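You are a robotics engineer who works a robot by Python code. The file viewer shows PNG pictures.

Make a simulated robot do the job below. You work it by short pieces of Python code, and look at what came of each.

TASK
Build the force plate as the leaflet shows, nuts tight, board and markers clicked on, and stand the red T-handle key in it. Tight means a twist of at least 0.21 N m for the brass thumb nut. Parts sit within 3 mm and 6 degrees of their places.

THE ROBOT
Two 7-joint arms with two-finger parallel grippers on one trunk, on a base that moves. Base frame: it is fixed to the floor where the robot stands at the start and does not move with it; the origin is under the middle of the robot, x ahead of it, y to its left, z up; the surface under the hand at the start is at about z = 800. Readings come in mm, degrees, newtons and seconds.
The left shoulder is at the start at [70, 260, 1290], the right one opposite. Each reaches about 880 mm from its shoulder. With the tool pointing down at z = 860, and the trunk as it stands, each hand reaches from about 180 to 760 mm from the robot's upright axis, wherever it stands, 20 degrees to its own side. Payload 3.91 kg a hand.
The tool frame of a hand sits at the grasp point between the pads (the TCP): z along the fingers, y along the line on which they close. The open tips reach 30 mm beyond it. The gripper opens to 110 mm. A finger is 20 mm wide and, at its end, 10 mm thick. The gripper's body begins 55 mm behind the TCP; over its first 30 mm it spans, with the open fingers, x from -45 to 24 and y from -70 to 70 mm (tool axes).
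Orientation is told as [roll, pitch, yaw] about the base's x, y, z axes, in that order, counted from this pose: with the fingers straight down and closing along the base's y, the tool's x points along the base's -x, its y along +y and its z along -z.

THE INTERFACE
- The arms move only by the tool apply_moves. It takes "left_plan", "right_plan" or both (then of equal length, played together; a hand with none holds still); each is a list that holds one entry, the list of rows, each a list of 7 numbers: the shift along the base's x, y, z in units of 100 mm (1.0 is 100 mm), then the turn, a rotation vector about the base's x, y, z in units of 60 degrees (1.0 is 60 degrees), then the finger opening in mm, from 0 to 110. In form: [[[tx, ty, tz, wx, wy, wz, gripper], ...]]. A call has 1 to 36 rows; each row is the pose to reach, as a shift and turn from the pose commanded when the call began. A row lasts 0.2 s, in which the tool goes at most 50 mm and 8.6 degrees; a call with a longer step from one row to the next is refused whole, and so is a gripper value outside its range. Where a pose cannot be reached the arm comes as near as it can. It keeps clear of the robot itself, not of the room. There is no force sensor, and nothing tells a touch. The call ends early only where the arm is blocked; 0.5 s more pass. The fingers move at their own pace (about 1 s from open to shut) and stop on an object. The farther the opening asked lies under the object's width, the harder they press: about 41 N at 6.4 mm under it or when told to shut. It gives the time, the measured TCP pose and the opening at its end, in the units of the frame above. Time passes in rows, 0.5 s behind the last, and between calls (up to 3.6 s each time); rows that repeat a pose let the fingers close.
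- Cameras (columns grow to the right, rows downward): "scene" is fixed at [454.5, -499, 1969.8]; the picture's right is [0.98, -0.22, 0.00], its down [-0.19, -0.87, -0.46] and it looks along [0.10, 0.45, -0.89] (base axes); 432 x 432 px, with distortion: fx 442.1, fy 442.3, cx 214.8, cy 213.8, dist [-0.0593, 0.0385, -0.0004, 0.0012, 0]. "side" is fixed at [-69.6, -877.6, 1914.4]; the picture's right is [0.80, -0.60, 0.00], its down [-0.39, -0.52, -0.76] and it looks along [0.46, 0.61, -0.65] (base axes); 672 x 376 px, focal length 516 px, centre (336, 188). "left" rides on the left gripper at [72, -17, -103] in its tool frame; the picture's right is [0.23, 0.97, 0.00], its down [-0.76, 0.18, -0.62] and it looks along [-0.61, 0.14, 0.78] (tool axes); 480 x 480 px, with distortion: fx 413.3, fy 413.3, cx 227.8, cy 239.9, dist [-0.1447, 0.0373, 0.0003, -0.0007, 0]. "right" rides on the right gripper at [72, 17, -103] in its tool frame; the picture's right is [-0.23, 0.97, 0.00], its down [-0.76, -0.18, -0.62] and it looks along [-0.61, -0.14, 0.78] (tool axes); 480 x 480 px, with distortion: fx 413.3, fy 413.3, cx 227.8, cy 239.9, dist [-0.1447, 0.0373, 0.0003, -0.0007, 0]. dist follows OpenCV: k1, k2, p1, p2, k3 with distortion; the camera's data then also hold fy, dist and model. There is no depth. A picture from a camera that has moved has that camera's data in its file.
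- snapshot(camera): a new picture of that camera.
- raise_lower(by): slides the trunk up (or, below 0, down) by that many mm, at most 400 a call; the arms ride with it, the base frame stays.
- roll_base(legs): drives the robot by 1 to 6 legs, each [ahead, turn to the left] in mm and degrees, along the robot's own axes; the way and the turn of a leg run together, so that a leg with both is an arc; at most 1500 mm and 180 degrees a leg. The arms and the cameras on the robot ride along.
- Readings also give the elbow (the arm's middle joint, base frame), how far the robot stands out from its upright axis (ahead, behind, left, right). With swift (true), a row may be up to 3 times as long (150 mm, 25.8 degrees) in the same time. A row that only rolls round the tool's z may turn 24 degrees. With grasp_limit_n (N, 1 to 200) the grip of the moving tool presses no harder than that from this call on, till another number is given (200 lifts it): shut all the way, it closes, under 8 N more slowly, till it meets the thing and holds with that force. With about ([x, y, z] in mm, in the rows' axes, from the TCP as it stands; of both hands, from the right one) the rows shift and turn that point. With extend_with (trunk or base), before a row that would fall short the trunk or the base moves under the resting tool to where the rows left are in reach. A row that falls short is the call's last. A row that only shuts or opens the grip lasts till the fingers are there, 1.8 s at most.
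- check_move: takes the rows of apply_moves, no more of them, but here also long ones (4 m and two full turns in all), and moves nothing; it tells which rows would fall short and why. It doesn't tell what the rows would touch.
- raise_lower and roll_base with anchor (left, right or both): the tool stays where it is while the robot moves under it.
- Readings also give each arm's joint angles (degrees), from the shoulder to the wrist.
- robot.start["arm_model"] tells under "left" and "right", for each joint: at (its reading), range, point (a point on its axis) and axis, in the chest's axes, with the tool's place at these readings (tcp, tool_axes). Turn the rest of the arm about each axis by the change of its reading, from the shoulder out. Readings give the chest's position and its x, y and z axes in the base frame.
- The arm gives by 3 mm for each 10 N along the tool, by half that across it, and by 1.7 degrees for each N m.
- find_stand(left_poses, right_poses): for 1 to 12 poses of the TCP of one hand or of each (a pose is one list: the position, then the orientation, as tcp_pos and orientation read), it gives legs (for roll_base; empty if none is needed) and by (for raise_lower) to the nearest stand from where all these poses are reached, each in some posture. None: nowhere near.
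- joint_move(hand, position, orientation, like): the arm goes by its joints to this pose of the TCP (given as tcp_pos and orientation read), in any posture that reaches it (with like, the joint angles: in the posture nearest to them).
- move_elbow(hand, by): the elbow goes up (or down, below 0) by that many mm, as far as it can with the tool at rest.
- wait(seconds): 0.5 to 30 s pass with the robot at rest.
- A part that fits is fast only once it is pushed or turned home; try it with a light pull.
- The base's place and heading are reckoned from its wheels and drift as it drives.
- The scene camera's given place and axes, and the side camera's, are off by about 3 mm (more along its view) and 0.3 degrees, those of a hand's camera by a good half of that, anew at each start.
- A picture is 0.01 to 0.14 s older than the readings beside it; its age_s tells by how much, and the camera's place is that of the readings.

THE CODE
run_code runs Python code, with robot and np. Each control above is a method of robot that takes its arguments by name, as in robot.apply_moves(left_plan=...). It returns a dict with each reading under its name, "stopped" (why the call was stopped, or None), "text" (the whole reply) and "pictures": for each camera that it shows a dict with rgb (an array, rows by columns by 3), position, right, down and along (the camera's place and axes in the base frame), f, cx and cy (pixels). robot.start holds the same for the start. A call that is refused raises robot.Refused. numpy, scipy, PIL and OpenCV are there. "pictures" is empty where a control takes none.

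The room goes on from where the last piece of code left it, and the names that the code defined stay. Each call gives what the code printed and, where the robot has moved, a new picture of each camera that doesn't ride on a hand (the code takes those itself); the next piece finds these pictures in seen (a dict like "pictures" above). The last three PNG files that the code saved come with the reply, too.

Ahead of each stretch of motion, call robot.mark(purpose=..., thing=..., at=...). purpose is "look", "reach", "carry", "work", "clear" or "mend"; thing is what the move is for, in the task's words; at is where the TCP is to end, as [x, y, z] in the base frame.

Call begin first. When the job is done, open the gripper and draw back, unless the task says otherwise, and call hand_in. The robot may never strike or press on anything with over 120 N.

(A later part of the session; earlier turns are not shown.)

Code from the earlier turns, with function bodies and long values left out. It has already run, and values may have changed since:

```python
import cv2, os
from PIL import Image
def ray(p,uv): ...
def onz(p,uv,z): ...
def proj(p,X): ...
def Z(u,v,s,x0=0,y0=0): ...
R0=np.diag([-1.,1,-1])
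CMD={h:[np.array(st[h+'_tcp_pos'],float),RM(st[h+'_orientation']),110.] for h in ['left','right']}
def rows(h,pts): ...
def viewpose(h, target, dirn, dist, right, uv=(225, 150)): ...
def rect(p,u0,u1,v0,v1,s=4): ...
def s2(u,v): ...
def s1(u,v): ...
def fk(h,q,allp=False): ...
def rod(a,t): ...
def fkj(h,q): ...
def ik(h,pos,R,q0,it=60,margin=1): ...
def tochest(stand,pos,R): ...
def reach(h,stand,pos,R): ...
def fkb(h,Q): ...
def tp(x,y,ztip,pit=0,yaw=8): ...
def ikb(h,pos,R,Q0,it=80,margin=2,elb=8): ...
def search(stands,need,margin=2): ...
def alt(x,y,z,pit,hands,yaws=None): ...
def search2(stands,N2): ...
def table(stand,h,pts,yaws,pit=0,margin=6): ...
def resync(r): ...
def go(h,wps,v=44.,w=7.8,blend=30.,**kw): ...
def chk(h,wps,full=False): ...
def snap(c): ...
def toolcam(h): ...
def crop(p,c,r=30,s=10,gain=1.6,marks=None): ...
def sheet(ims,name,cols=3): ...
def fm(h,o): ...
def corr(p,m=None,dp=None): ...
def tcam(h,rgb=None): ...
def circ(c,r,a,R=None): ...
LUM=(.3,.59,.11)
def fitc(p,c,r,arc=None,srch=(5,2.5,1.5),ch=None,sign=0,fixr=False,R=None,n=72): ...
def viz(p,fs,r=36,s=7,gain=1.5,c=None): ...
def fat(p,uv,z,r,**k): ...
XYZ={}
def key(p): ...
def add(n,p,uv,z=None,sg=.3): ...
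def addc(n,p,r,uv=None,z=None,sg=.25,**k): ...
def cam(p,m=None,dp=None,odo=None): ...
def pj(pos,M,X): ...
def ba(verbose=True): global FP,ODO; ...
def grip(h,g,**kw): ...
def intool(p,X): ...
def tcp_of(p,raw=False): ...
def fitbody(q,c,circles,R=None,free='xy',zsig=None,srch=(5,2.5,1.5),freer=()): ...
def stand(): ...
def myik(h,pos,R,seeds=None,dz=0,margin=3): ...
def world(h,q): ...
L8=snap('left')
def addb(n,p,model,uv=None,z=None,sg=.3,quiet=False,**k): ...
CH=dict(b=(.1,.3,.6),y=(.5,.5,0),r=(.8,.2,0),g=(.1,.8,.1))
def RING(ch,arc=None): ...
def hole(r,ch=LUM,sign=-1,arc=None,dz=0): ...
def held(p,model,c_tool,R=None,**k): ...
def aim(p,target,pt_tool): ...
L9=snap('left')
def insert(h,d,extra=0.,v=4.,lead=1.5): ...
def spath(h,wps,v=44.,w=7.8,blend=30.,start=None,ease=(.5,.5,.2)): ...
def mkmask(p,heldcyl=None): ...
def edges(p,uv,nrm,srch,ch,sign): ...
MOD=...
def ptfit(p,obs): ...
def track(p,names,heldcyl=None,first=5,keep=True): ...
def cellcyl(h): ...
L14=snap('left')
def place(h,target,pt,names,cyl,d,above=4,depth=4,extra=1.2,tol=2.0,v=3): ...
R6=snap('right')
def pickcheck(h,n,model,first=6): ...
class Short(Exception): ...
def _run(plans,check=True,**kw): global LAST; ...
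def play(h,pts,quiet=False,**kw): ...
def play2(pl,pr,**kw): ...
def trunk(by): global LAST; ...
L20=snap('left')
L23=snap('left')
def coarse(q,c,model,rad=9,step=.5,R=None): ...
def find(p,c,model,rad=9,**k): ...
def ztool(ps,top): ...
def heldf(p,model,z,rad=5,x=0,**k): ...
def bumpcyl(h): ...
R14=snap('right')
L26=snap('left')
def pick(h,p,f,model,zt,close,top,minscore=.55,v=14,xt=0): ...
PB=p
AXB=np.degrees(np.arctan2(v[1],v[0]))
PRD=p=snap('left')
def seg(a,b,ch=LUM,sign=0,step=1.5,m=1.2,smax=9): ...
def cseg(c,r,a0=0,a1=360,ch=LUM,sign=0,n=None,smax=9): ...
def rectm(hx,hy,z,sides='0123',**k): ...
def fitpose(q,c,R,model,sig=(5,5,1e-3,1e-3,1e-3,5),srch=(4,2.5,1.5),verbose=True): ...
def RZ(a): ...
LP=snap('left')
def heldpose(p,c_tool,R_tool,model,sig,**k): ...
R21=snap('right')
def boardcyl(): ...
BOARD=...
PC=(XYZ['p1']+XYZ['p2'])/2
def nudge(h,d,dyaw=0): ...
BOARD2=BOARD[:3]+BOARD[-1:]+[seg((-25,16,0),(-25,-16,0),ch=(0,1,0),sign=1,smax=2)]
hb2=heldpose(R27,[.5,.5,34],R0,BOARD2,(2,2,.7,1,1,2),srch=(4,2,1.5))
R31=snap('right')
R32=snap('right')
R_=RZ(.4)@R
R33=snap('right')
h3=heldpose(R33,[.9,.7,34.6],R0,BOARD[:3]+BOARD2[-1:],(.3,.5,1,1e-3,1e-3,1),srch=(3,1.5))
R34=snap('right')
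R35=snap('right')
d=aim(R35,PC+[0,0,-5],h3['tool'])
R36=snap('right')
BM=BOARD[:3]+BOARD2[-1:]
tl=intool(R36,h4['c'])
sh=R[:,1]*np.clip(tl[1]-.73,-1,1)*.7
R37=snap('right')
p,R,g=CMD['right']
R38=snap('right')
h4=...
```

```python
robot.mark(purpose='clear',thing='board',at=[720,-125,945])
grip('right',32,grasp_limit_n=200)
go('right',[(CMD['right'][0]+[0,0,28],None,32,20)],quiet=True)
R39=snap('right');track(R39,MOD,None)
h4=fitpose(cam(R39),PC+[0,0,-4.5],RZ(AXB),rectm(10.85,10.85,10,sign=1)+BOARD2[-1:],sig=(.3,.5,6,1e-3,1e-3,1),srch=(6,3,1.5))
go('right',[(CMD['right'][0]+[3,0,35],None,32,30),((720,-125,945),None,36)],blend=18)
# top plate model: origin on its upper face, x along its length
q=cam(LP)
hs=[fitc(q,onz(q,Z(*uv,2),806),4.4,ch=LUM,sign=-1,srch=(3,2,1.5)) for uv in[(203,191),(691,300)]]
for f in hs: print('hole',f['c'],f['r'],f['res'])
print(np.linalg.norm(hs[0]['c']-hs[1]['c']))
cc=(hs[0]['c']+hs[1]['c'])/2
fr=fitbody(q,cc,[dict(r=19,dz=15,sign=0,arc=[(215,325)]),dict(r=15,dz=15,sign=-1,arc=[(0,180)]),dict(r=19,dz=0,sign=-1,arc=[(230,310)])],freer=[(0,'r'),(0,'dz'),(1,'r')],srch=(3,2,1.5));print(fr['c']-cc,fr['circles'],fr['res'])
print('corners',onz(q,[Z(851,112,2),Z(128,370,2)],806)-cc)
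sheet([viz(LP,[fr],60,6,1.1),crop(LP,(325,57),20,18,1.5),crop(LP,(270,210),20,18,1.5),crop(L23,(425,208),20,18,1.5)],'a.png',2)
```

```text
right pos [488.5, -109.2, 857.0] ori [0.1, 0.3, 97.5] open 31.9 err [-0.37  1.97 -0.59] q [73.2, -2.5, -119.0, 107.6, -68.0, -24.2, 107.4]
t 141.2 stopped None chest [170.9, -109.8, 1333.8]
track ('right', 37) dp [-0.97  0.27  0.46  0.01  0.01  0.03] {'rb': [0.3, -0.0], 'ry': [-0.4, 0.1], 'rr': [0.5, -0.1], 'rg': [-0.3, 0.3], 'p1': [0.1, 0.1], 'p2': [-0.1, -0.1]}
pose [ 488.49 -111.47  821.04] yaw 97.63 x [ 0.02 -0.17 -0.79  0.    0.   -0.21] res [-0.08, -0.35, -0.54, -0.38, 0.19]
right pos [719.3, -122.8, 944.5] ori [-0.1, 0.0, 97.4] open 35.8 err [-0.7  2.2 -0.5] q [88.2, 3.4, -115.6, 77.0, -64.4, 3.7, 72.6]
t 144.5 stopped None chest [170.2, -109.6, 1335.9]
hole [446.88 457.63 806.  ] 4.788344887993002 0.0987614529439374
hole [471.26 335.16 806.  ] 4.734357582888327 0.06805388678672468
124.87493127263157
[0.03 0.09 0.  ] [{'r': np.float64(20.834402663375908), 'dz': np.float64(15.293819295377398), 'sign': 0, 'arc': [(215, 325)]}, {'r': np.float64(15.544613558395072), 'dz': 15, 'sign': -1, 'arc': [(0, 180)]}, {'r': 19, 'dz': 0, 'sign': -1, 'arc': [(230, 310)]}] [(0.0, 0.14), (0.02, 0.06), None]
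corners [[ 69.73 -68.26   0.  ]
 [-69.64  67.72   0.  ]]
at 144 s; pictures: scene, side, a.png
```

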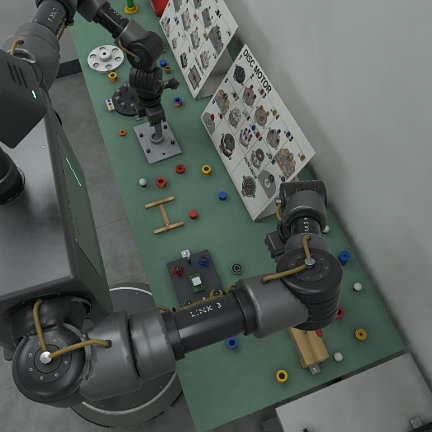

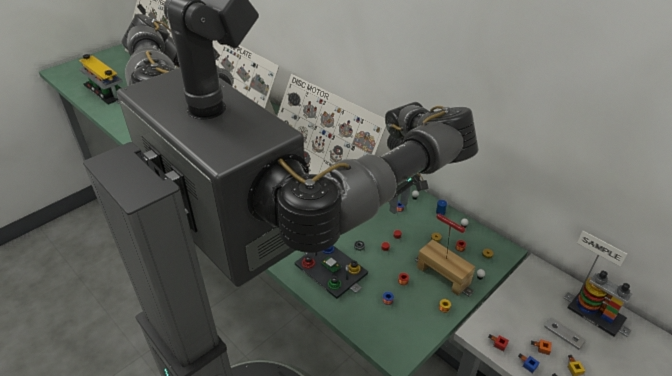

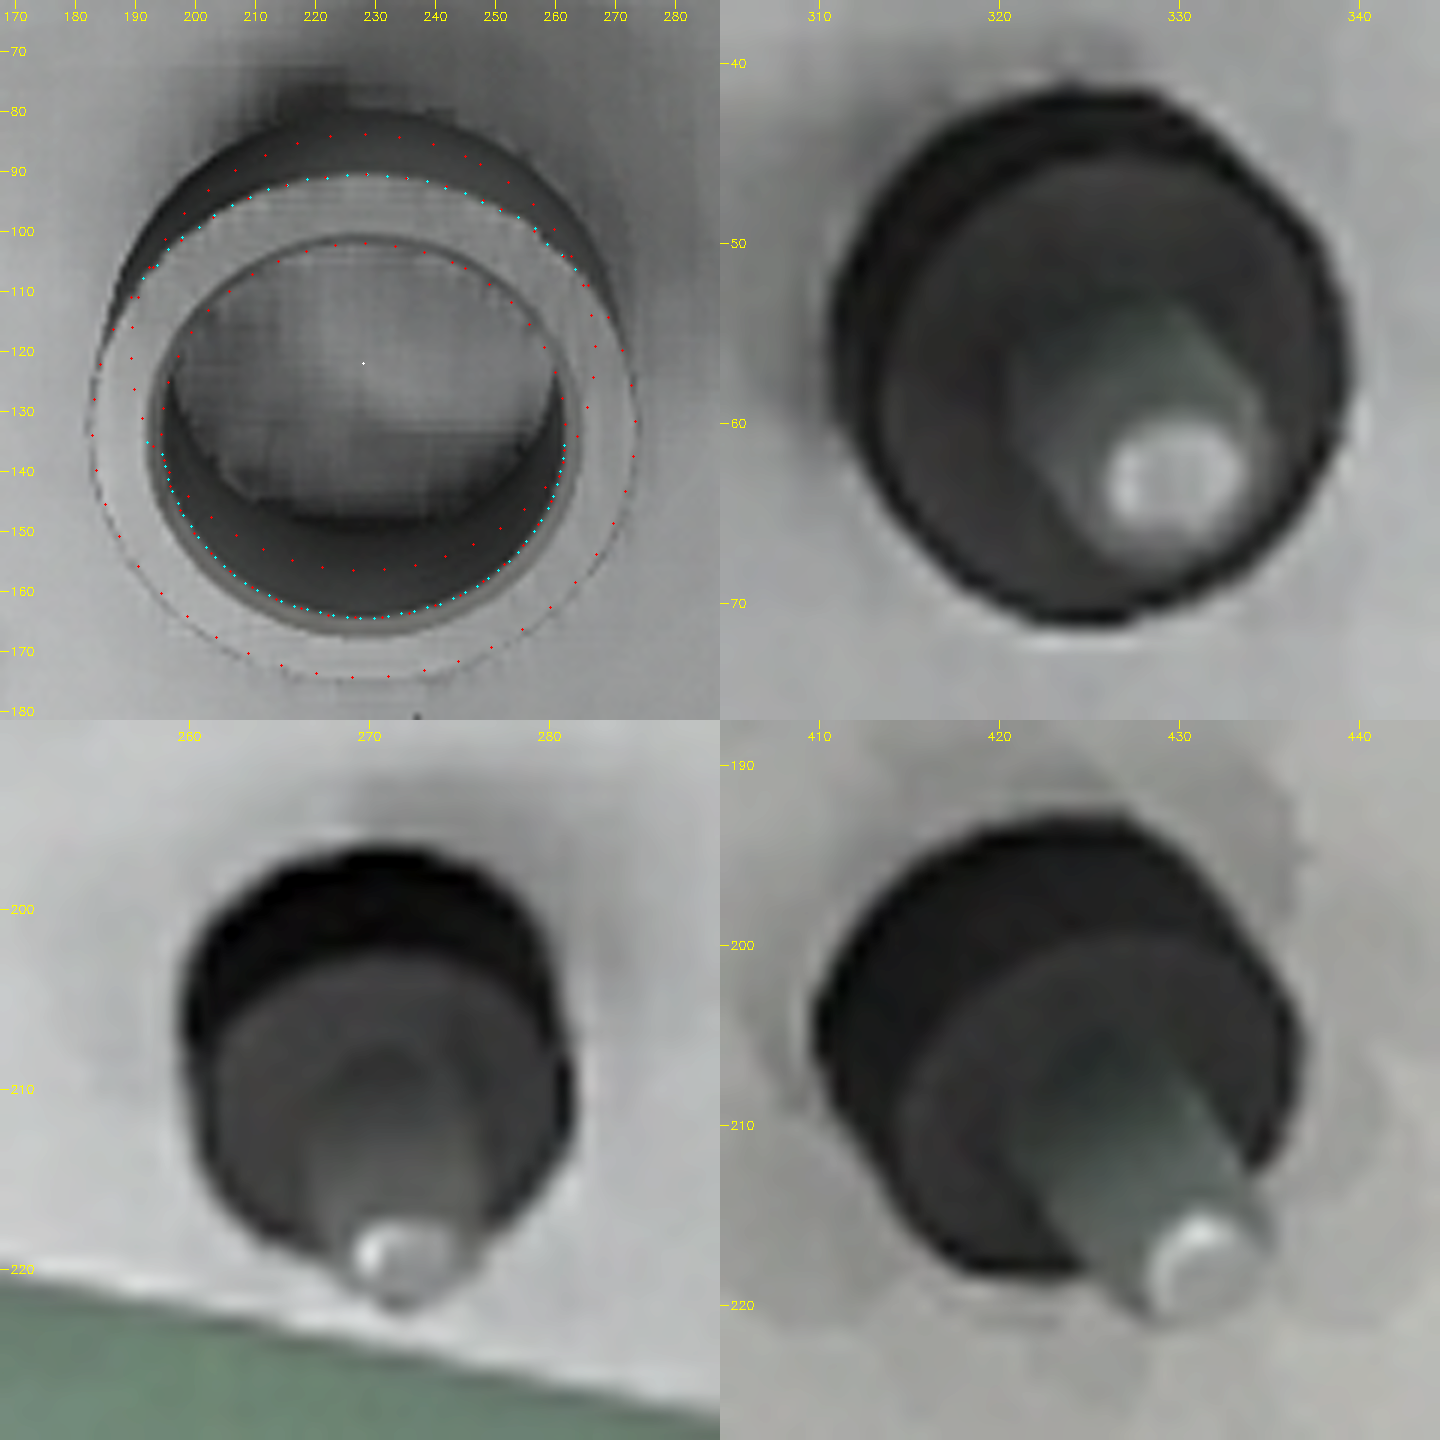

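```python
HOLES=[cseg((62,0,0),4.72,sign=-1),cseg((-62,0,0),4.72,sign=-1)]
PLATE=HOLES+[cseg((0,0,15),20.7,-140,-40,sign=1)]
fp0=fitpose(cam(LP),cc,RZ(101.26),PLATE,sig=(5,5,1.5,1e-3,1e-3,3),srch=(3,2,1.5))
d=aim(LP,fp0['c'],[0,0,32.3])
robot.mark(purpose='reach',thing='top plate',at=(CMD['left'][0]+d).tolist())
go('left',[(CMD['left'][0]+d,None,None,16)])
p1=snap('left');fp1=fitpose(cam(p1),fp0['c'],fp0['R'],PLATE,sig=(5,5,1.5,1e-3,1e-3,3),srch=(7,3,1.5));tl=intool(p1,fp1['c']);print(tl)
Image.fromarray(viz(p1,fp1,240,2,1.2,c=(240,240))).save('a.png')
assert abs(tl[0])<2.5 and abs(tl[1])<3.5 and max(np.abs(fp1['res']))<1
grip('left',30)
LP2=snap('left');Rt=tcp_of(p1)[1].T@fp1['R']
hp=heldpose(LP2,[tl[0],0,tl[2]],Rt,PLATE,(3,3,1.5,1e-3,1e-3,3),srch=(5,2,1.5))
Image.fromarray(viz(LP2,hp,240,2,1.2,c=(240,240))).save('b.png')
```

```text
pose [459.54 396.64 807.3 ] yaw 101.26 x [ 0.15 -0.51  1.3  -0.    0.   -0.  ] res [0.1, -0.03, -0.03]
to go [ -1.61   1.18 -54.96] tilt [ 0.13 -0.17]
left pos [458.4, 397.6, 839.7] ori [0.0, -0.1, -168.3] open 55.4 err [-1.99  1.42 -0.34] q [71.7, 68.7, -120.9, 105.9, -44.5, -18.1, -52.0]
t 146.0 stopped None chest [170.3, -109.9, 1336.1]
pose [459.4  395.08 806.7 ] yaw 101.18 x [-1.5   0.44 -0.6  -0.    0.   -0.08] res [0.0, -0.11, -0.05]
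[-0.32  1.79 31.81]
left pos [458.5, 397.5, 839.5] ori [0.1, -0.1, -168.3] open 41.7 err [-1.89  1.32 -0.54] q [71.7, 68.7, -120.9, 105.8, -44.4, -18.0, -52.1]
t 146.7 stopped None chest [170.2, -109.7, 1336.1]
pose [459.03 396.56 806.67] yaw 101.24 x [-0.2   0.16  0.15 -0.    0.    0.07] res [0.08, -0.09, -0.09]
in tool [-0.48  0.2  31.66] rot [ -0.3   -0.01 -90.35]
at 147 s; pictures: scene, side, a.png, b.png
```

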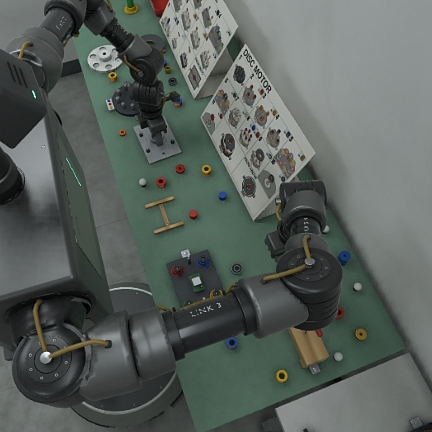

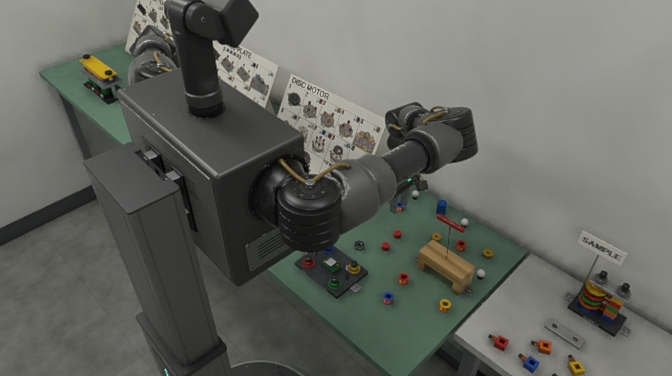

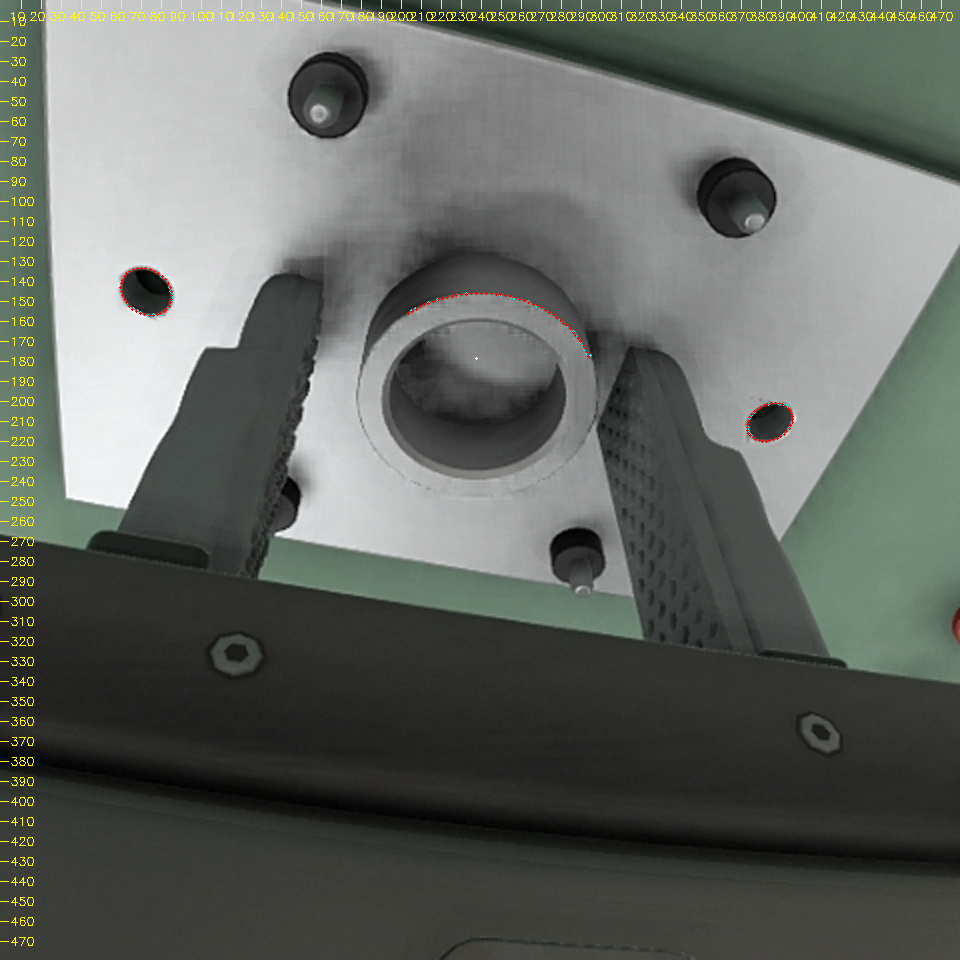

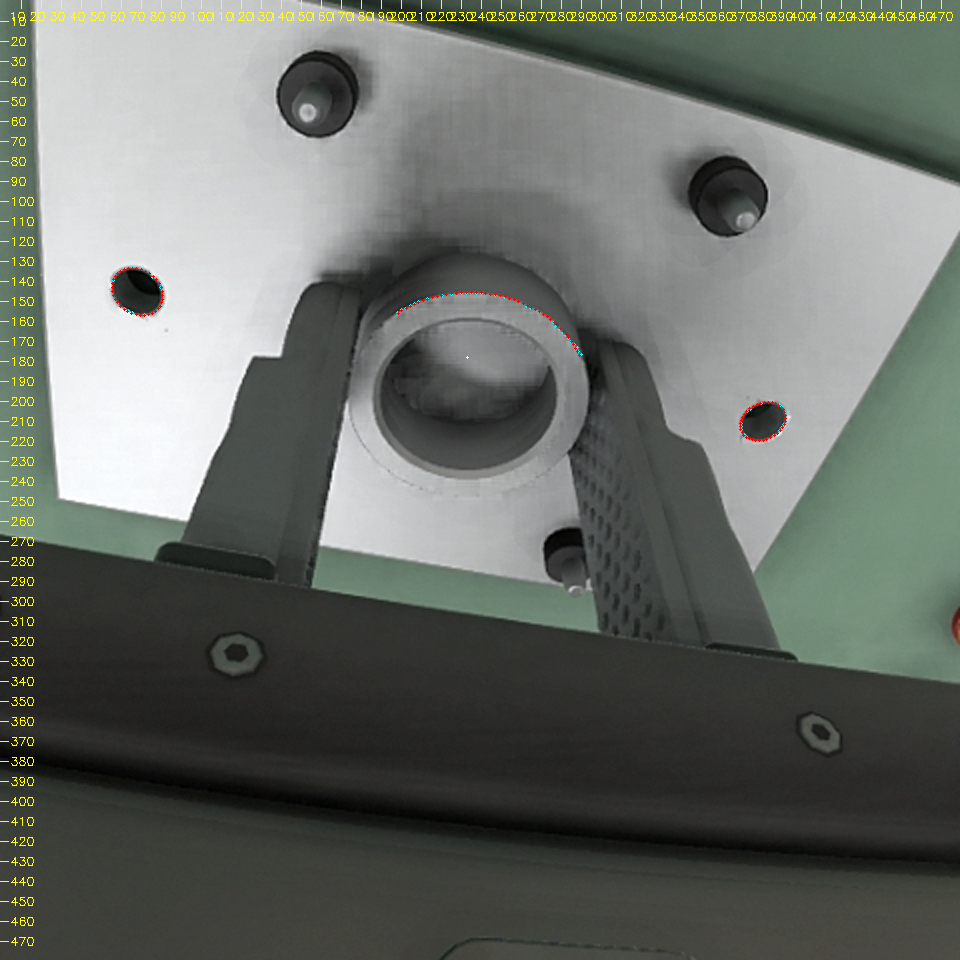

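```python
ba(['sL','sR','rb','rr','rg','ry'])
BC=np.mean([XYZ[n] for n in('rb','rr','rg','ry')],0);v=XYZ['rb']+XYZ['rr']-XYZ['ry']-XYZ['rg'];AXB=np.degrees(np.arctan2(v[1],v[0]));RB=RZ(AXB)
print(BC,AXB,[RB.T@(XYZ[n]-BC) for n in('sL','sR','rb','rr','rg','ry')])
GE=(-1,2,-1)
def measure_edge(pp,a,b,ch,sign):
    q=cam(pp);q['mask']=mkmask(pp,[((0,0),14,20,38)]);k=seg(a,b,ch=ch,sign=sign,step=2);X=BC+k['P']@RB.T
    uv=proj(q,X);tg=proj(q,X+k['T']@RB.T*.2)-uv;tg/=np.linalg.norm(tg,axis=1)[:,None];nr=np.c_[-tg[:,1],tg[:,0]]
    E,bb,ok=edges(q,uv,nr,4,ch,sign);ok&=bb>2.5
    if ok.sum()<8: return None
    Y=(onz(q,E[ok],X[0,2])-BC)@RB;i=1 if abs(k['T'][0,0])>.5 else 0
    return round(float(np.median(Y[:,i])),2),round(float(np.median(np.abs(Y[:,i]-np.median(Y[:,i])))),2),int(ok.sum()),np.round(((q['position']-BC)@RB)[i])
for nm,pp in dict(L8=L8,L9=L9,PB=PB,L14=L14,PRD=PRD,L20=L20,L26=L26,R6=R6,R14=R14,R21=R21).items():
    print(nm,[measure_edge(pp,a,b,LUM,-1) for a,b in[((-84,-62,-4),(84,-62,-4)),((84,-62,-4),(84,62,-4)),((84,62,-4),(-84,62,-4)),((-84,62,-4),(-84,-62,-4))]])
print(onz(cam(L9),(328.6,163.8),BC[2]-4)-BC,RB.T@(onz(cam(L9),(328.6,163.8),BC[2]-4)-BC))
```

```text
L [-2.73 -1.43 -2.81  0.18  0.04  0.17] +- [0.29 0.39 0.41 0.1  0.08 0.06]
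R [ 0.48  1.55 -0.16  0.04 -0.06 -0.05] +- [0.24 0.34 0.41 0.07 0.07 0.06]
odo [-1.    0.74 -0.05] finger [ 9.63 30.68  0.93] rms px 0.14868662436415106 finger rms 0.5574746470054558 dp rms [0.64 0.51 0.45 0.01 0.02 0.01]
  rb       [519.06 -54.81 816.23] +- [0.18 0.17 0.45] 14
  ry       [ 533.21 -157.76  816.26] +- [0.17 0.16 0.45] 36
  rr       [443.71 -65.15 816.23] +- [0.16 0.16 0.45] 32
  rg       [ 457.91 -168.19  816.24] +- [0.15 0.16 0.45] 32
  sL       [479.98 -50.11 865.02] +- [0.26 0.25 0.7 ] 3
  sR       [ 496.74 -172.79  865.01] +- [0.37 0.35 0.7 ] 3
[ 488.47 -111.47  816.24] 97.83514142425408 [array([61.95,  0.05, 48.78]), array([-61.87,   0.17,  48.77]), array([ 51.97, -38.03,  -0.01]), array([52.  , 38.03, -0.01]), array([-52.02,  38.01,   0.  ]), array([-51.95, -38.01,   0.02])]
L8 [(-61.08, 0.06, 33, np.float64(29.0)), (85.47, 0.24, 34, np.float64(97.0)), (61.43, 0.02, 10, np.float64(29.0)), (-83.28, 0.04, 26, np.float64(97.0))]
L9 [(-60.97, 0.06, 11, np.float64(26.0)), (85.15, 0.04, 24, np.float64(99.0)), None, None]
PB [(-61.12, 0.06, 45, np.float64(24.0)), (85.32, 0.13, 28, np.float64(96.0)), None, (-83.27, 0.06, 29, np.float64(96.0))]
L14 [(-60.81, 0.04, 58, np.float64(59.0)), None, (61.97, 0.04, 20, np.float64(59.0)), None]
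PRD [(-61.08, 0.07, 65, np.float64(58.0)), None, (62.0, 0.06, 38, np.float64(58.0)), None]
L20 [(-61.2, 0.02, 44, np.float64(11.0)), None, (61.07, 0.02, 18, np.float64(11.0)), (-83.83, 0.04, 37, np.float64(11.0))]
L26 [(-61.47, 0.02, 43, np.float64(7.0)), None, (61.33, 0.03, 15, np.float64(7.0)), (-84.22, 0.06, 41, np.float64(11.0))]
R6 [(-60.4, 0.03, 37, np.float64(71.0)), None, (62.19, 0.09, 51, np.float64(71.0)), None]
R14 [(-61.0, 0.05, 42, np.float64(72.0)), None, (62.34, 0.12, 82, np.float64(72.0)), (-86.24, 0.02, 17, np.float64(-115.0))]
R21 [(-61.33, 0.05, 55, np.float64(19.0)), (83.73, 0.04, 23, np.float64(-72.0)), (61.6, 0.05, 61, np.float64(19.0)), None]
[48.69 92.2  -4.  ] [ 84.7 -60.8  -4. ]
at 147 s; pictures: none, as the robot has not moved
```

```python
STUDZ=865.0
Rg=RZ(AXB-hp['yaw'])@CMD['left'][1]
robot.mark(purpose='carry',thing='top plate',at=[BC[0],BC[1],910])
tgt=BC[:2]-(Rg@hp['tool'])[:2]+[1.2,-.5]
go('left',[((461,390,930),None,None,30),((tgt[0],tgt[1]+6,935),Rg,None,40),((tgt[0],tgt[1],911),None,None,12)])
LP3=snap('left')
hp3=heldpose(LP3,hp['tool'],hp['Rtool'],PLATE,(1,1,1,1,1,1),srch=(3,2,1.5))
q=cam(LP3)
cur=np.vstack([proj(q,BC+k['P']@RB.T) for k in rectm(85,62,-6,step=3)]+[proj(q,circ(XYZ[n],17.4,np.linspace(0,6.28,50))) for n in('rb','ry','rr','rg')]+[proj(q,circ(XYZ[n],2.9,np.linspace(0,6.28,20))) for n in('sL','sR')])
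Image.fromarray(crop(LP3,(240,240),240,3,1.3,marks=[(cur,(255,0,0))])[:1100]).save('a.png')
```

```text
left pos [487.4, -111.8, 910.2] ori [0.2, 0.1, -172.0] open 41.7 err [-2.72 -0.09 -0.8 ] q [81.8, -12.0, -116.9, 107.2, -68.0, -15.1, 31.1]
t 150.9 stopped None chest [169.5, -110.0, 1332.7]
pose [ 487.71 -110.88  879.4 ] yaw 97.53 x [-0.07  0.   -0.17  0.08 -0.05 -0.05] res [0.17, -0.04, -0.02]
in tool [-0.49  0.27 31.83] rot [ -0.28  -0.12 -90.4 ]
at 151 s; pictures: scene, side, a.png
```

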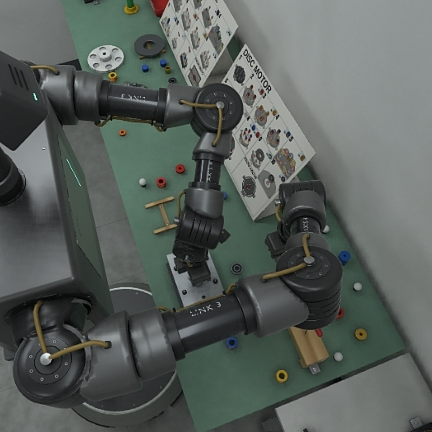

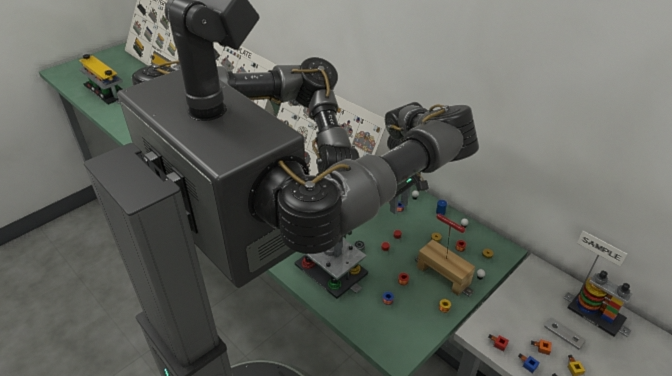

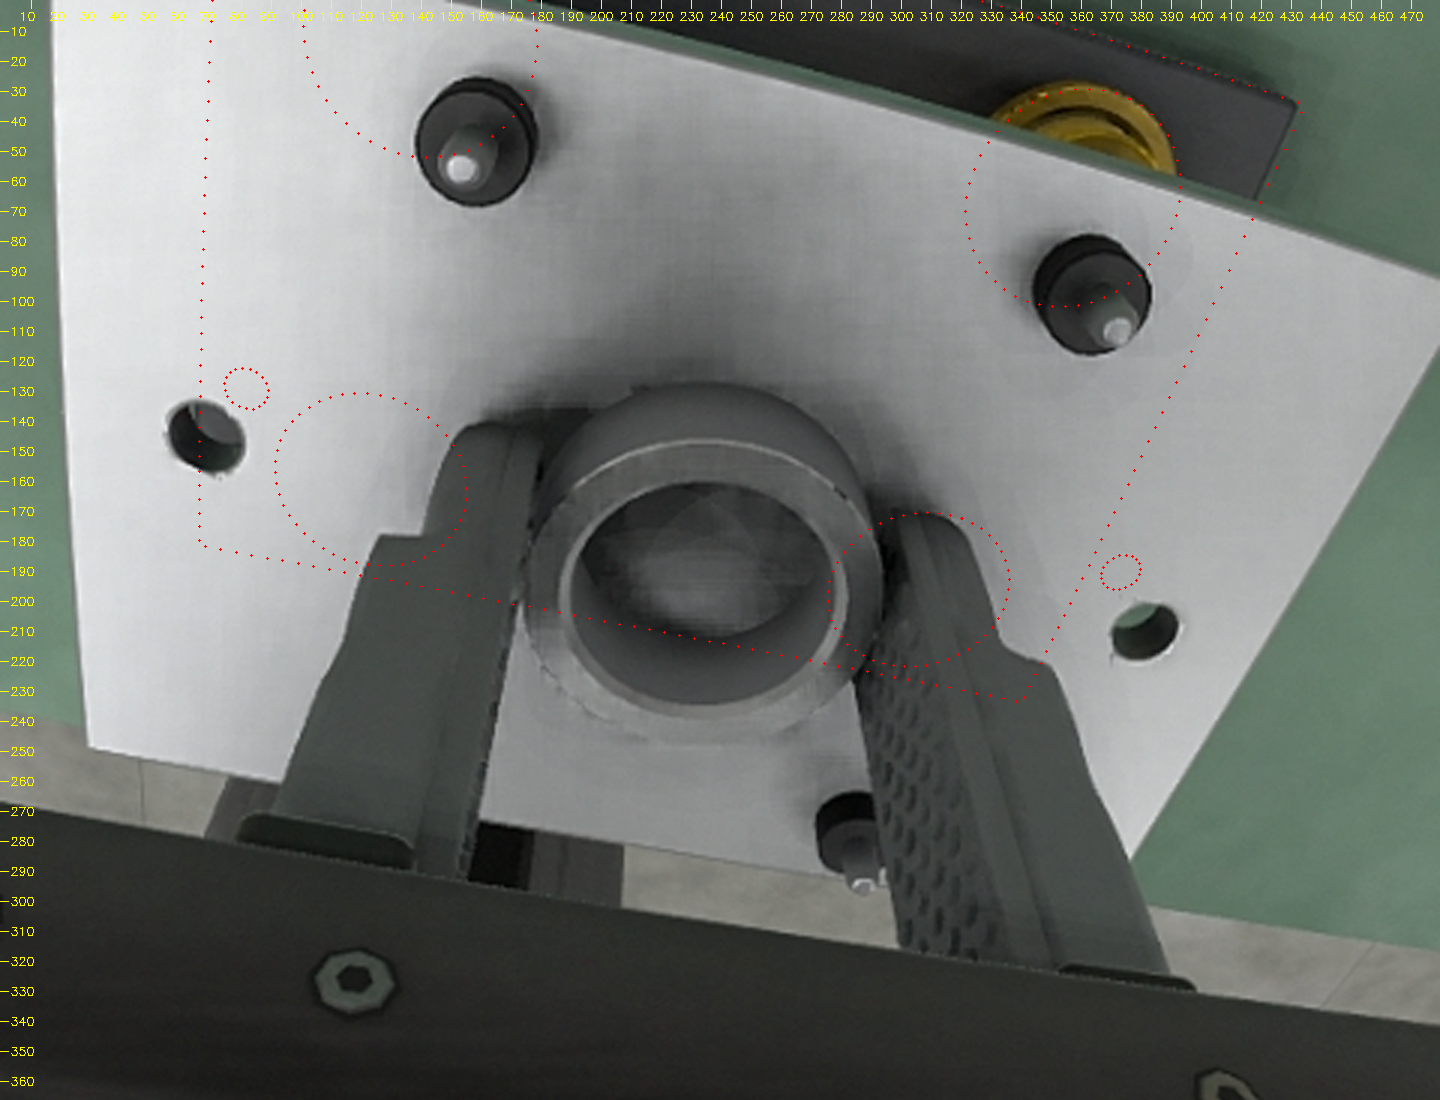

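```python
def platemask(p,h):
    t=tcam('left');m=mkmask(p);V=[h['tool']+h['Rtool']@np.array([a,b,z]) for a in(-80,80) for b in(-55,55) for z in(0,-6)]
    X=np.vstack([np.linspace(V[i],V[j],30) for i in range(8) for j in range(i)]);U=proj(t,X);U=U[(np.abs(U-240)<400).all(1)]
    # the outline is bent by the lens, so fill it by rays
    uu,vv=np.meshgrid(np.arange(0,480,2),np.arange(0,480,2));d=ray(t,np.c_[uu.ravel(),vv.ravel()])@h['Rtool'];o=h['Rtool'].T@(t['position']-h['tool']);k=np.zeros(len(d),bool)
    for z in(0,-6):
        Y=o+d*((z-o[2])/d[:,2])[:,None];k|=(np.abs(Y[:,0])<80.8)&(np.abs(Y[:,1])<55.8)
    return m|cv2.dilate(cv2.resize(k.reshape(uu.shape).astype(np.uint8),(480,480),interpolation=0),np.ones((3,3),np.uint8))
BASEM=[seg((-84,-62.25,-4),(0,-62.25,-4),sign=-1),seg((-85,-20,-5.9),(-85,-61,-5.9),sign=-1),cseg((-52,-38,0),17.4,ch=CH['y'],sign=1,smax=2.5)]
def platealign(p):
    q=cam(p);q['mask']=platemask(p,hp3)
    f=fitpose(q,BC,RB,BASEM[:2],sig=(2,2,.01,1e-3,1e-3,.1),srch=(6,3))
    f=fitpose(q,f['c'],f['R'],BASEM,sig=(2,2,.6,1e-3,1e-3,.1),srch=(2,1.5));f['p']=p
    h=heldpose(p,hp3['tool'],hp3['Rtool'],PLATE,(1,1,.5,.5,.5,1),srch=(2,1.5),verbose=False)
    d=f['c']+[0,0,STUDZ-BC[2]+6]-h['c'];print('to go (underside to stud tops)',d,'dyaw',f['yaw']-h['yaw'],'tilt',np.degrees(h['R'][:2,2]));return d,f['yaw']-h['yaw'],f
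d,dy,f=platealign(LP3)
Image.fromarray(viz(LP3,f,80,6,1.6,c=(370,60))).save('a.png')
```

```text
pose [ 488.26 -110.6   816.24] yaw 97.84 x [ 0.89  0.09 -0.    0.   -0.    0.01] res [-0.01, -0.02]
pose [ 488.42 -110.55  816.21] yaw 97.84 x [ 0.03 -0.16 -0.03  0.    0.    0.  ] res [-0.39, 0.07, 0.29]
in tool [-0.49  0.27 31.84] rot [ -0.28  -0.13 -90.41]
to go (underside to stud tops) [ 0.71  0.33 -8.43] dyaw 0.31857776885473754 tilt [-0.18 -0.09]
at 151 s; pictures: a.png
```

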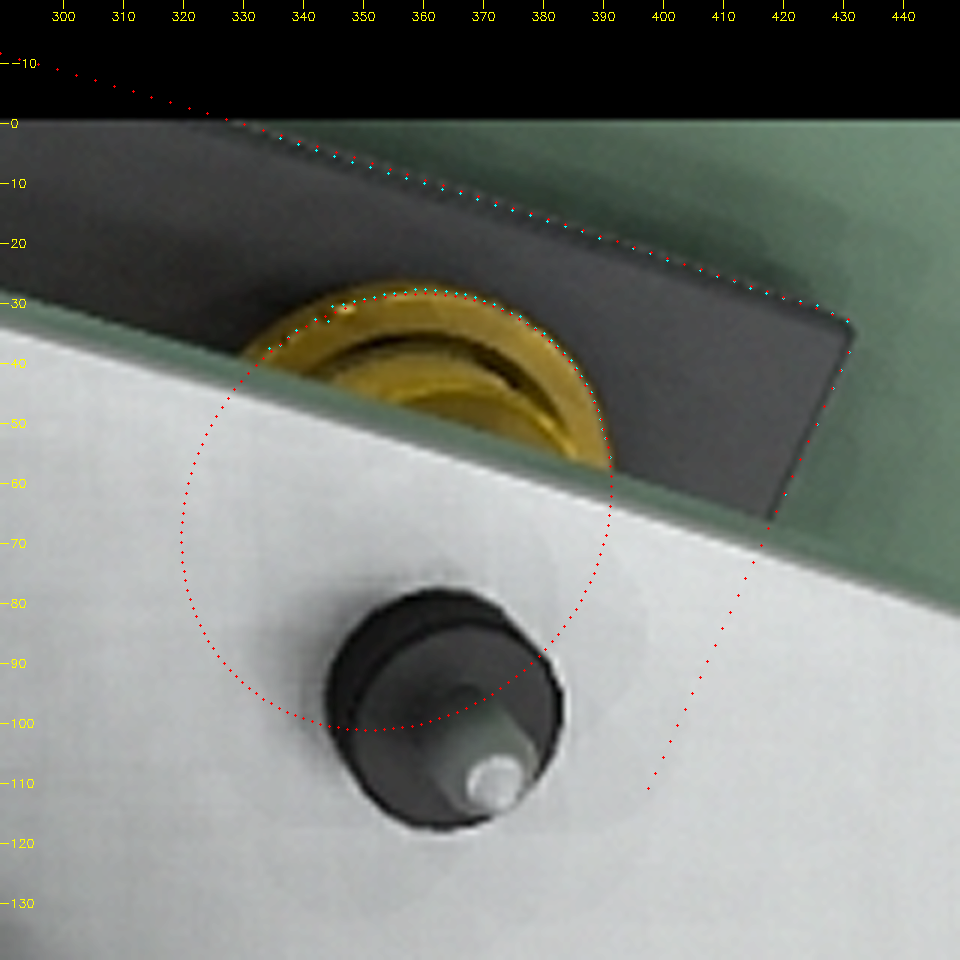

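```python
p,R,g=CMD['left'];R1_=RZ(dy)@R
play('left',[(p+[d[0],d[1],z],R1_,g) for z in(-2,-5,d[2]+1.5)])
LP4=snap('left');d,dy,f=platealign(LP4)
Image.fromarray(viz(LP4,f,240,2.5,1.3,c=(240,240))[:800]).save('a.png')
```

```text
left pos [488.1, -110.7, 901.9] ori [0.2, 0.1, -171.4] open 41.7 err [-2.73  0.68 -2.17] q [80.8, -11.9, -117.6, 106.2, -67.5, -15.8, 30.5]
t 152.2 stopped None chest [170.2, -110.1, 1333.3]
pose [ 487.75 -110.39  816.24] yaw 97.84 x [ 1.18  0.57 -0.    0.   -0.    0.01] res [-0.07, 0.0]
pose [ 487.88 -110.49  816.15] yaw 97.85 x [-0.12 -0.12 -0.09  0.   -0.    0.01] res [-0.37, -0.13, 0.55]
in tool [-0.47  0.28 31.81] rot [ -0.29  -0.11 -90.43]
to go (underside to stud tops) [ 0.29 -0.27  1.1 ] dyaw -0.09012239301718239 tilt [-0.1   0.05]
at 152 s; pictures: scene, side, a.png
```

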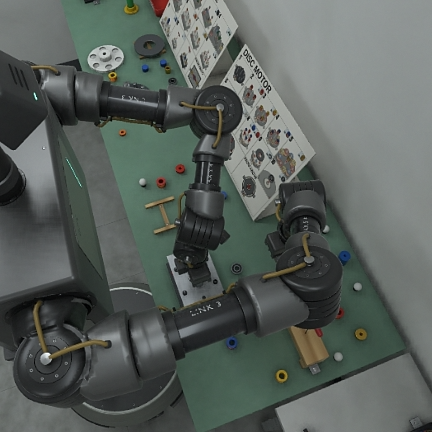

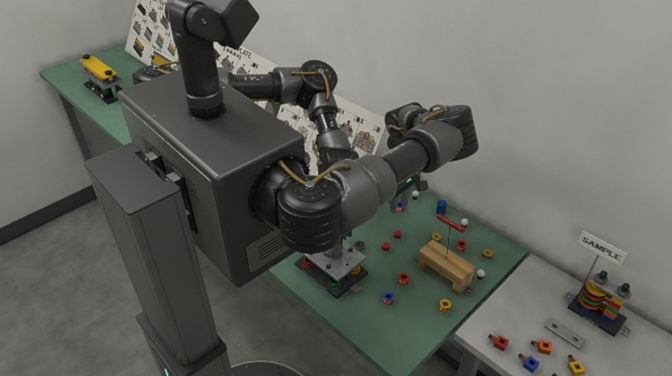

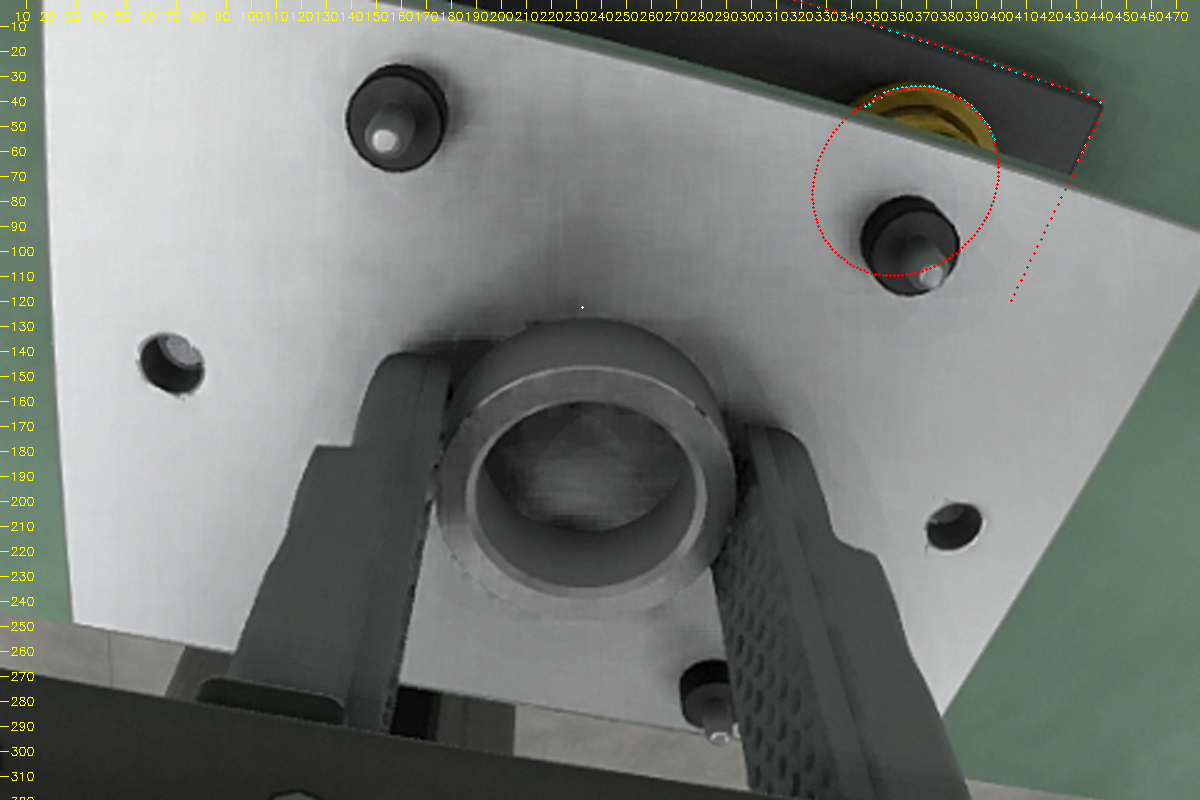

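```python
import inspect
robot.mark(purpose="carry",thing="top plate",at=[488,-111,875])
r=go('left',[(CMD['left'][0]+[0,0,-28.3],None,None,6)])
LP5=snap('left')
try:
    d,dy,f=platealign(LP5)
except Exception as e: print('err',e)
Image.fromarray(LP5['rgb']).resize((960,960),Image.LANCZOS).save('a.png')
```

```text
left pos [490.0, -110.0, 885.6] ori [3.2, -0.1, -171.6] open 41.8 err [-0.83  1.38  9.83] q [78.5, -9.8, -118.7, 105.3, -64.1, -19.1, 26.7]
t 153.7 stopped None chest [168.7, -108.4, 1332.4]
pose [ 487.72 -111.4   816.24] yaw 97.83 x [ 0.17  0.73 -0.    0.   -0.   -0.  ] res [-0.01, -0.05]
pose [ 487.8  -111.4   816.19] yaw 97.84 x [-0.01 -0.07 -0.05  0.   -0.    0.  ] res [-0.22, 0.0, 0.88]
in tool [-0.45  0.3  31.35] rot [  0.83   0.47 -90.41]
to go (underside to stud tops) [-0.59 -0.35 15.67] dyaw -0.0580438066472766 tilt [-0.3   4.06]
at 154 s; pictures: scene, side, a.png
```

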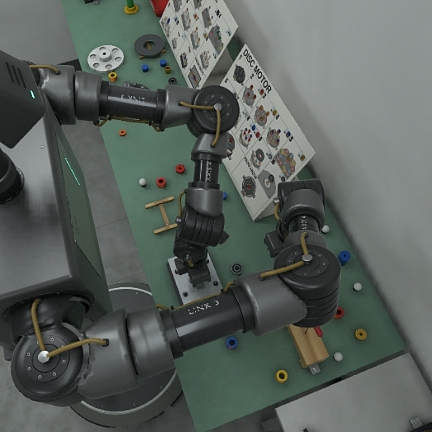

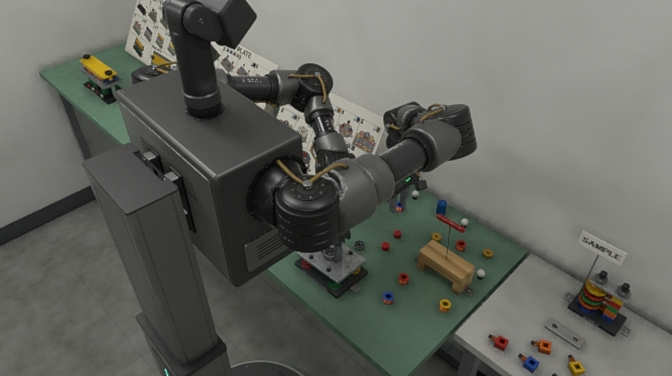

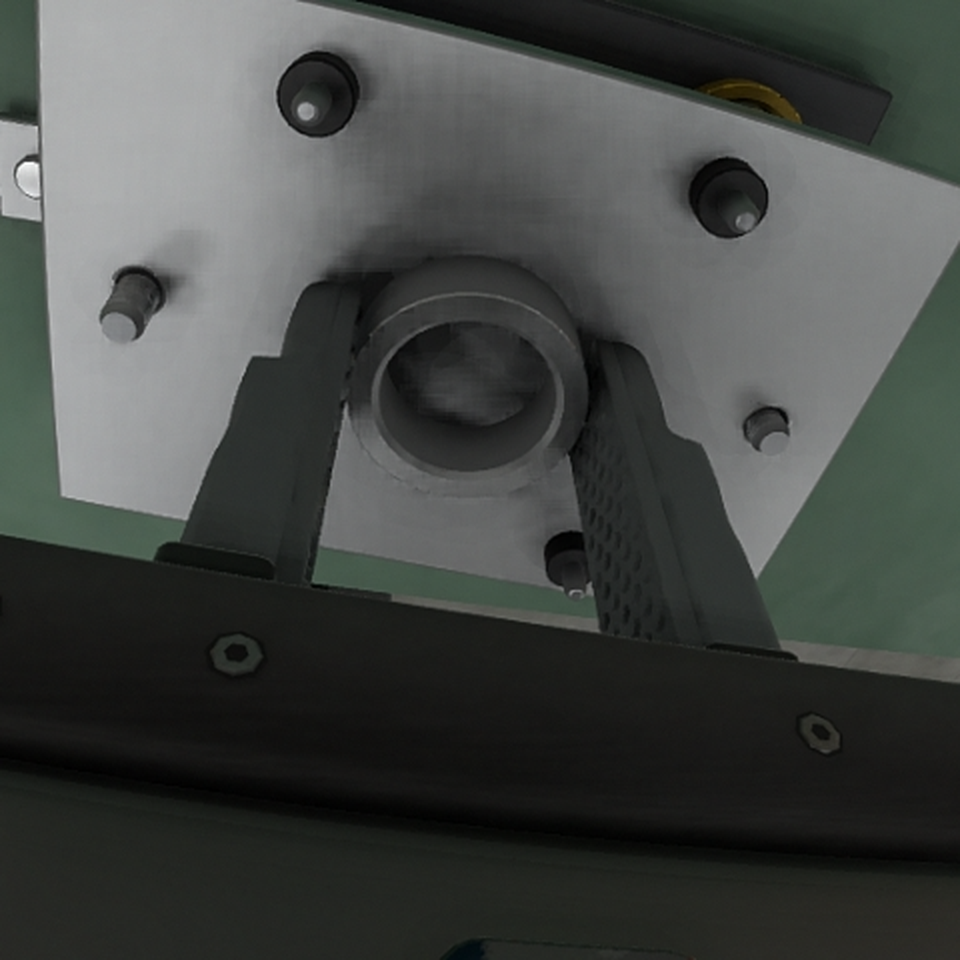

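```python
im=Image.fromarray(LP5['rgb'])
def zm(p,c,hw=24,s=10,g=1.6):
    a=Image.fromarray(p['rgb']).crop((int(c[0]-hw),int(c[1]-hw),int(c[0]+hw),int(c[1]+hw))).resize((2*hw*s,2*hw*s),Image.BICUBIC)
    return np.clip(np.array(a).astype(float)*g,0,255).astype(np.uint8)
Image.fromarray(np.vstack([np.hstack([zm(LP4,(68,148)),zm(LP4,(383,213))]),np.hstack([zm(LP5,(68,148)),zm(LP5,(383,213))])])).save('a.png')
print(HOLES); print(hp3.keys())
```

```text
[{'P': array([[66.72,  0.  ,  0.  ],
       [66.65,  0.8 ,  0.  ],
       [66.45,  1.57,  0.  ],
       [66.12,  2.3 ,  0.  ],
       [65.67,  2.97,  0.  ],
       [65.12,  3.54,  0.  ],
       [64.47,  4.02,  0.  ],
       [63.76,  4.38,  0.  ],
       [62.99,  4.61,  0.  ],
       [62.2 ,  4.72,  0.  ],
       [61.4 ,  4.68,  0.  ],
       [60.62,  4.51,  0.  ],
       [59.88,  4.21,  0.  ],
       [59.19,  3.79,  0.  ],
       [58.59,  3.27,  0.  ],
       [58.09,  2.64,  0.  ],
       [57.7 ,  1.94,  0.  ],
       [57.43,  1.19,  0.  ],
       [57.3 ,  0.4 ,  0.  ],
       [57.3 , -0.4 ,  0.  ],
       [57.43, -1.19,  0.  ],
       [57.7 , -1.94,  0.  ],
       [58.09, -2.64,  0.  ],
       [58.59, -3.27,  0.  ],
       [59.19, -3.79,  0.  ],
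       [59.88, -4.21,  0.  ],
       [60.62, -4.51,  0.  ],
       [61.4 , -4.68,  0.  ],
       [62.2 , -4.72,  0.  ],
       [62.99, -4.61,  0.  ],
       [63.76, -4.38,  0.  ],
       [64.47, -4.02,  0.  ],
       [65.12, -3.54,  0.  ],
       [65.67, -2.97,  0.  ],
       [66.12, -2.3 ,  0.  ],
       [66.45, -1.57,  0.  ],
       [66.65, -0.8 ,  0.  ]]), 'T': array([[-0.  ,  1.  ,  0.  ],
       [-0.17,  0.99,  0.  ],
       [-0.33,  0.94,  0.  ],
       [-0.49,  0.87,  0.  ],
       [-0.63,  0.78,  0.  ],
       [-0.75,  0.66,  0.  ],
       [-0.85,  0.52,  0.  ],
       [-0.93,  0.37,  0.  ],
       [-0.98,  0.21,  0.  ],
       [-1.  ,  0.04,  0.  ],
       [-0.99, -0.13,  0.  ],
       [-0.96, -0.29,  0.  ],
       [-0.89, -0.45,  0.  ],
       [-0.8 , -0.59,  0.  ],
       [-0.69, -0.72,  0.  ],
       [-0.56, -0.83,  0.  ],
       [-0.41, -0.91,  0.  ],
       [-0.25, -0.97,  0.  ],
       [-0.08, -1.  ,  0.  ],
       [ 0.08, -1.  ,  0.  ],
       [ 0.25, -0.97,  0.  ],
       [ 0.41, -0.91,  0.  ],
       [ 0.56, -0.83,  0.  ],
       [ 0.69, -0.72,  0.  ],
       [ 0.8 , -0.59,  0.  ],
       [ 0.89, -0.45,  0.  ],
       [ 0.96, -0.29,  0.  ],
       [ 0.99, -0.13,  0.  ],
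       [ 1.  ,  0.04,  0.  ],
       [ 0.98,  0.21,  0.  ],
       [ 0.93,  0.37,  0.  ],
       [ 0.85,  0.52,  0.  ],
       [ 0.75,  0.66,  0.  ],
       [ 0.63,  0.78,  0.  ],
       [ 0.49,  0.87,  0.  ],
       [ 0.33,  0.94,  0.  ],
       [ 0.17,  0.99,  0.  ]]), 'ch': (0.3, 0.59, 0.11), 'sign': -1, 'smax': 9}, {'P': array([[-57.28,   0.  ,   0.  ],
       [-57.35,   0.8 ,   0.  ],
       [-57.55,   1.57,   0.  ],
       [-57.88,   2.3 ,   0.  ],
       [-58.33,   2.97,   0.  ],
       [-58.88,   3.54,   0.  ],
       [-59.53,   4.02,   0.  ],
       [-60.24,   4.38,   0.  ],
       [-61.01,   4.61,   0.  ],
       [-61.8 ,   4.72,   0.  ],
       [-62.6 ,   4.68,   0.  ],
       [-63.38,   4.51,   0.  ],
       [-64.12,   4.21,   0.  ],
       [-64.81,   3.79,   0.  ],
       [-65.41,   3.27,   0.  ],
       [-65.91,   2.64,   0.  ],
       [-66.3 ,   1.94,   0.  ],
       [-66.57,   1.19,   0.  ],
       [-66.7 ,   0.4 ,   0.  ],
       [-66.7 ,  -0.4 ,   0.  ],
       [-66.57,  -1.19,   0.  ],
       [-66.3 ,  -1.94,   0.  ],
       [-65.91,  -2.64,   0.  ],
       [-65.41,  -3.27,   0.  ],
       [-64.81,  -3.79,   0.  ],
       [-64.12,  -4.21,   0.  ],
       [-63.38,  -4.51,   0.  ],
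       [-62.6 ,  -4.68,   0.  ],
       [-61.8 ,  -4.72,   0.  ],
       [-61.01,  -4.61,   0.  ],
       [-60.24,  -4.38,   0.  ],
       [-59.53,  -4.02,   0.  ],
       [-58.88,  -3.54,   0.  ],
       [-58.33,  -2.97,   0.  ],
       [-57.88,  -2.3 ,   0.  ],
       [-57.55,  -1.57,   0.  ],
       [-57.35,  -0.8 ,   0.  ]]), 'T': array([[-0.  ,  1.  ,  0.  ],
       [-0.17,  0.99,  0.  ],
       [-0.33,  0.94,  0.  ],
       [-0.49,  0.87,  0.  ],
       [-0.63,  0.78,  0.  ],
       [-0.75,  0.66,  0.  ],
       [-0.85,  0.52,  0.  ],
       [-0.93,  0.37,  0.  ],
       [-0.98,  0.21,  0.  ],
       [-1.  ,  0.04,  0.  ],
       [-0.99, -0.13,  0.  ],
       [-0.96, -0.29,  0.  ],
       [-0.89, -0.45,  0.  ],
       [-0.8 , -0.59,  0.  ],
       [-0.69, -0.72,  0.  ],
       [-0.56, -0.83,  0.  ],
       [-0.41, -0.91,  0.  ],
       [-0.25, -0.97,  0.  ],
       [-0.08, -1.  ,  0.  ],
       [ 0.08, -1.  ,  0.  ],
       [ 0.25, -0.97,  0.  ],
       [ 0.41, -0.91,  0.  ],
       [ 0.56, -0.83,  0.  ],
       [ 0.69, -0.72,  0.  ],
       [ 0.8 , -0.59,  0.  ],
       [ 0.89, -0.45,  0.  ],
       [ 0.96, -0.29,  0.  ],
       [ 0.99, -0.13,  0.  ],
       [ 1.  ,  0.04,  0.  ],
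       [ 0.98,  0.21,  0.  ],
       [ 0.93,  0.37,  0.  ],
       [ 0.85,  0.52,  0.  ],
       [ 0.75,  0.66,  0.  ],
       [ 0.63,  0.78,  0.  ],
       [ 0.49,  0.87,  0.  ],
       [ 0.33,  0.94,  0.  ],
       [ 0.17,  0.99,  0.  ]]), 'ch': (0.3, 0.59, 0.11), 'sign': -1, 'smax': 9}]
dict_keys(['c', 'R', 'yaw', 'uv', 'E', 'curve', 'res', 'x', 'p', 'tool', 'Rtool'])
at 154 s; pictures: a.png
```

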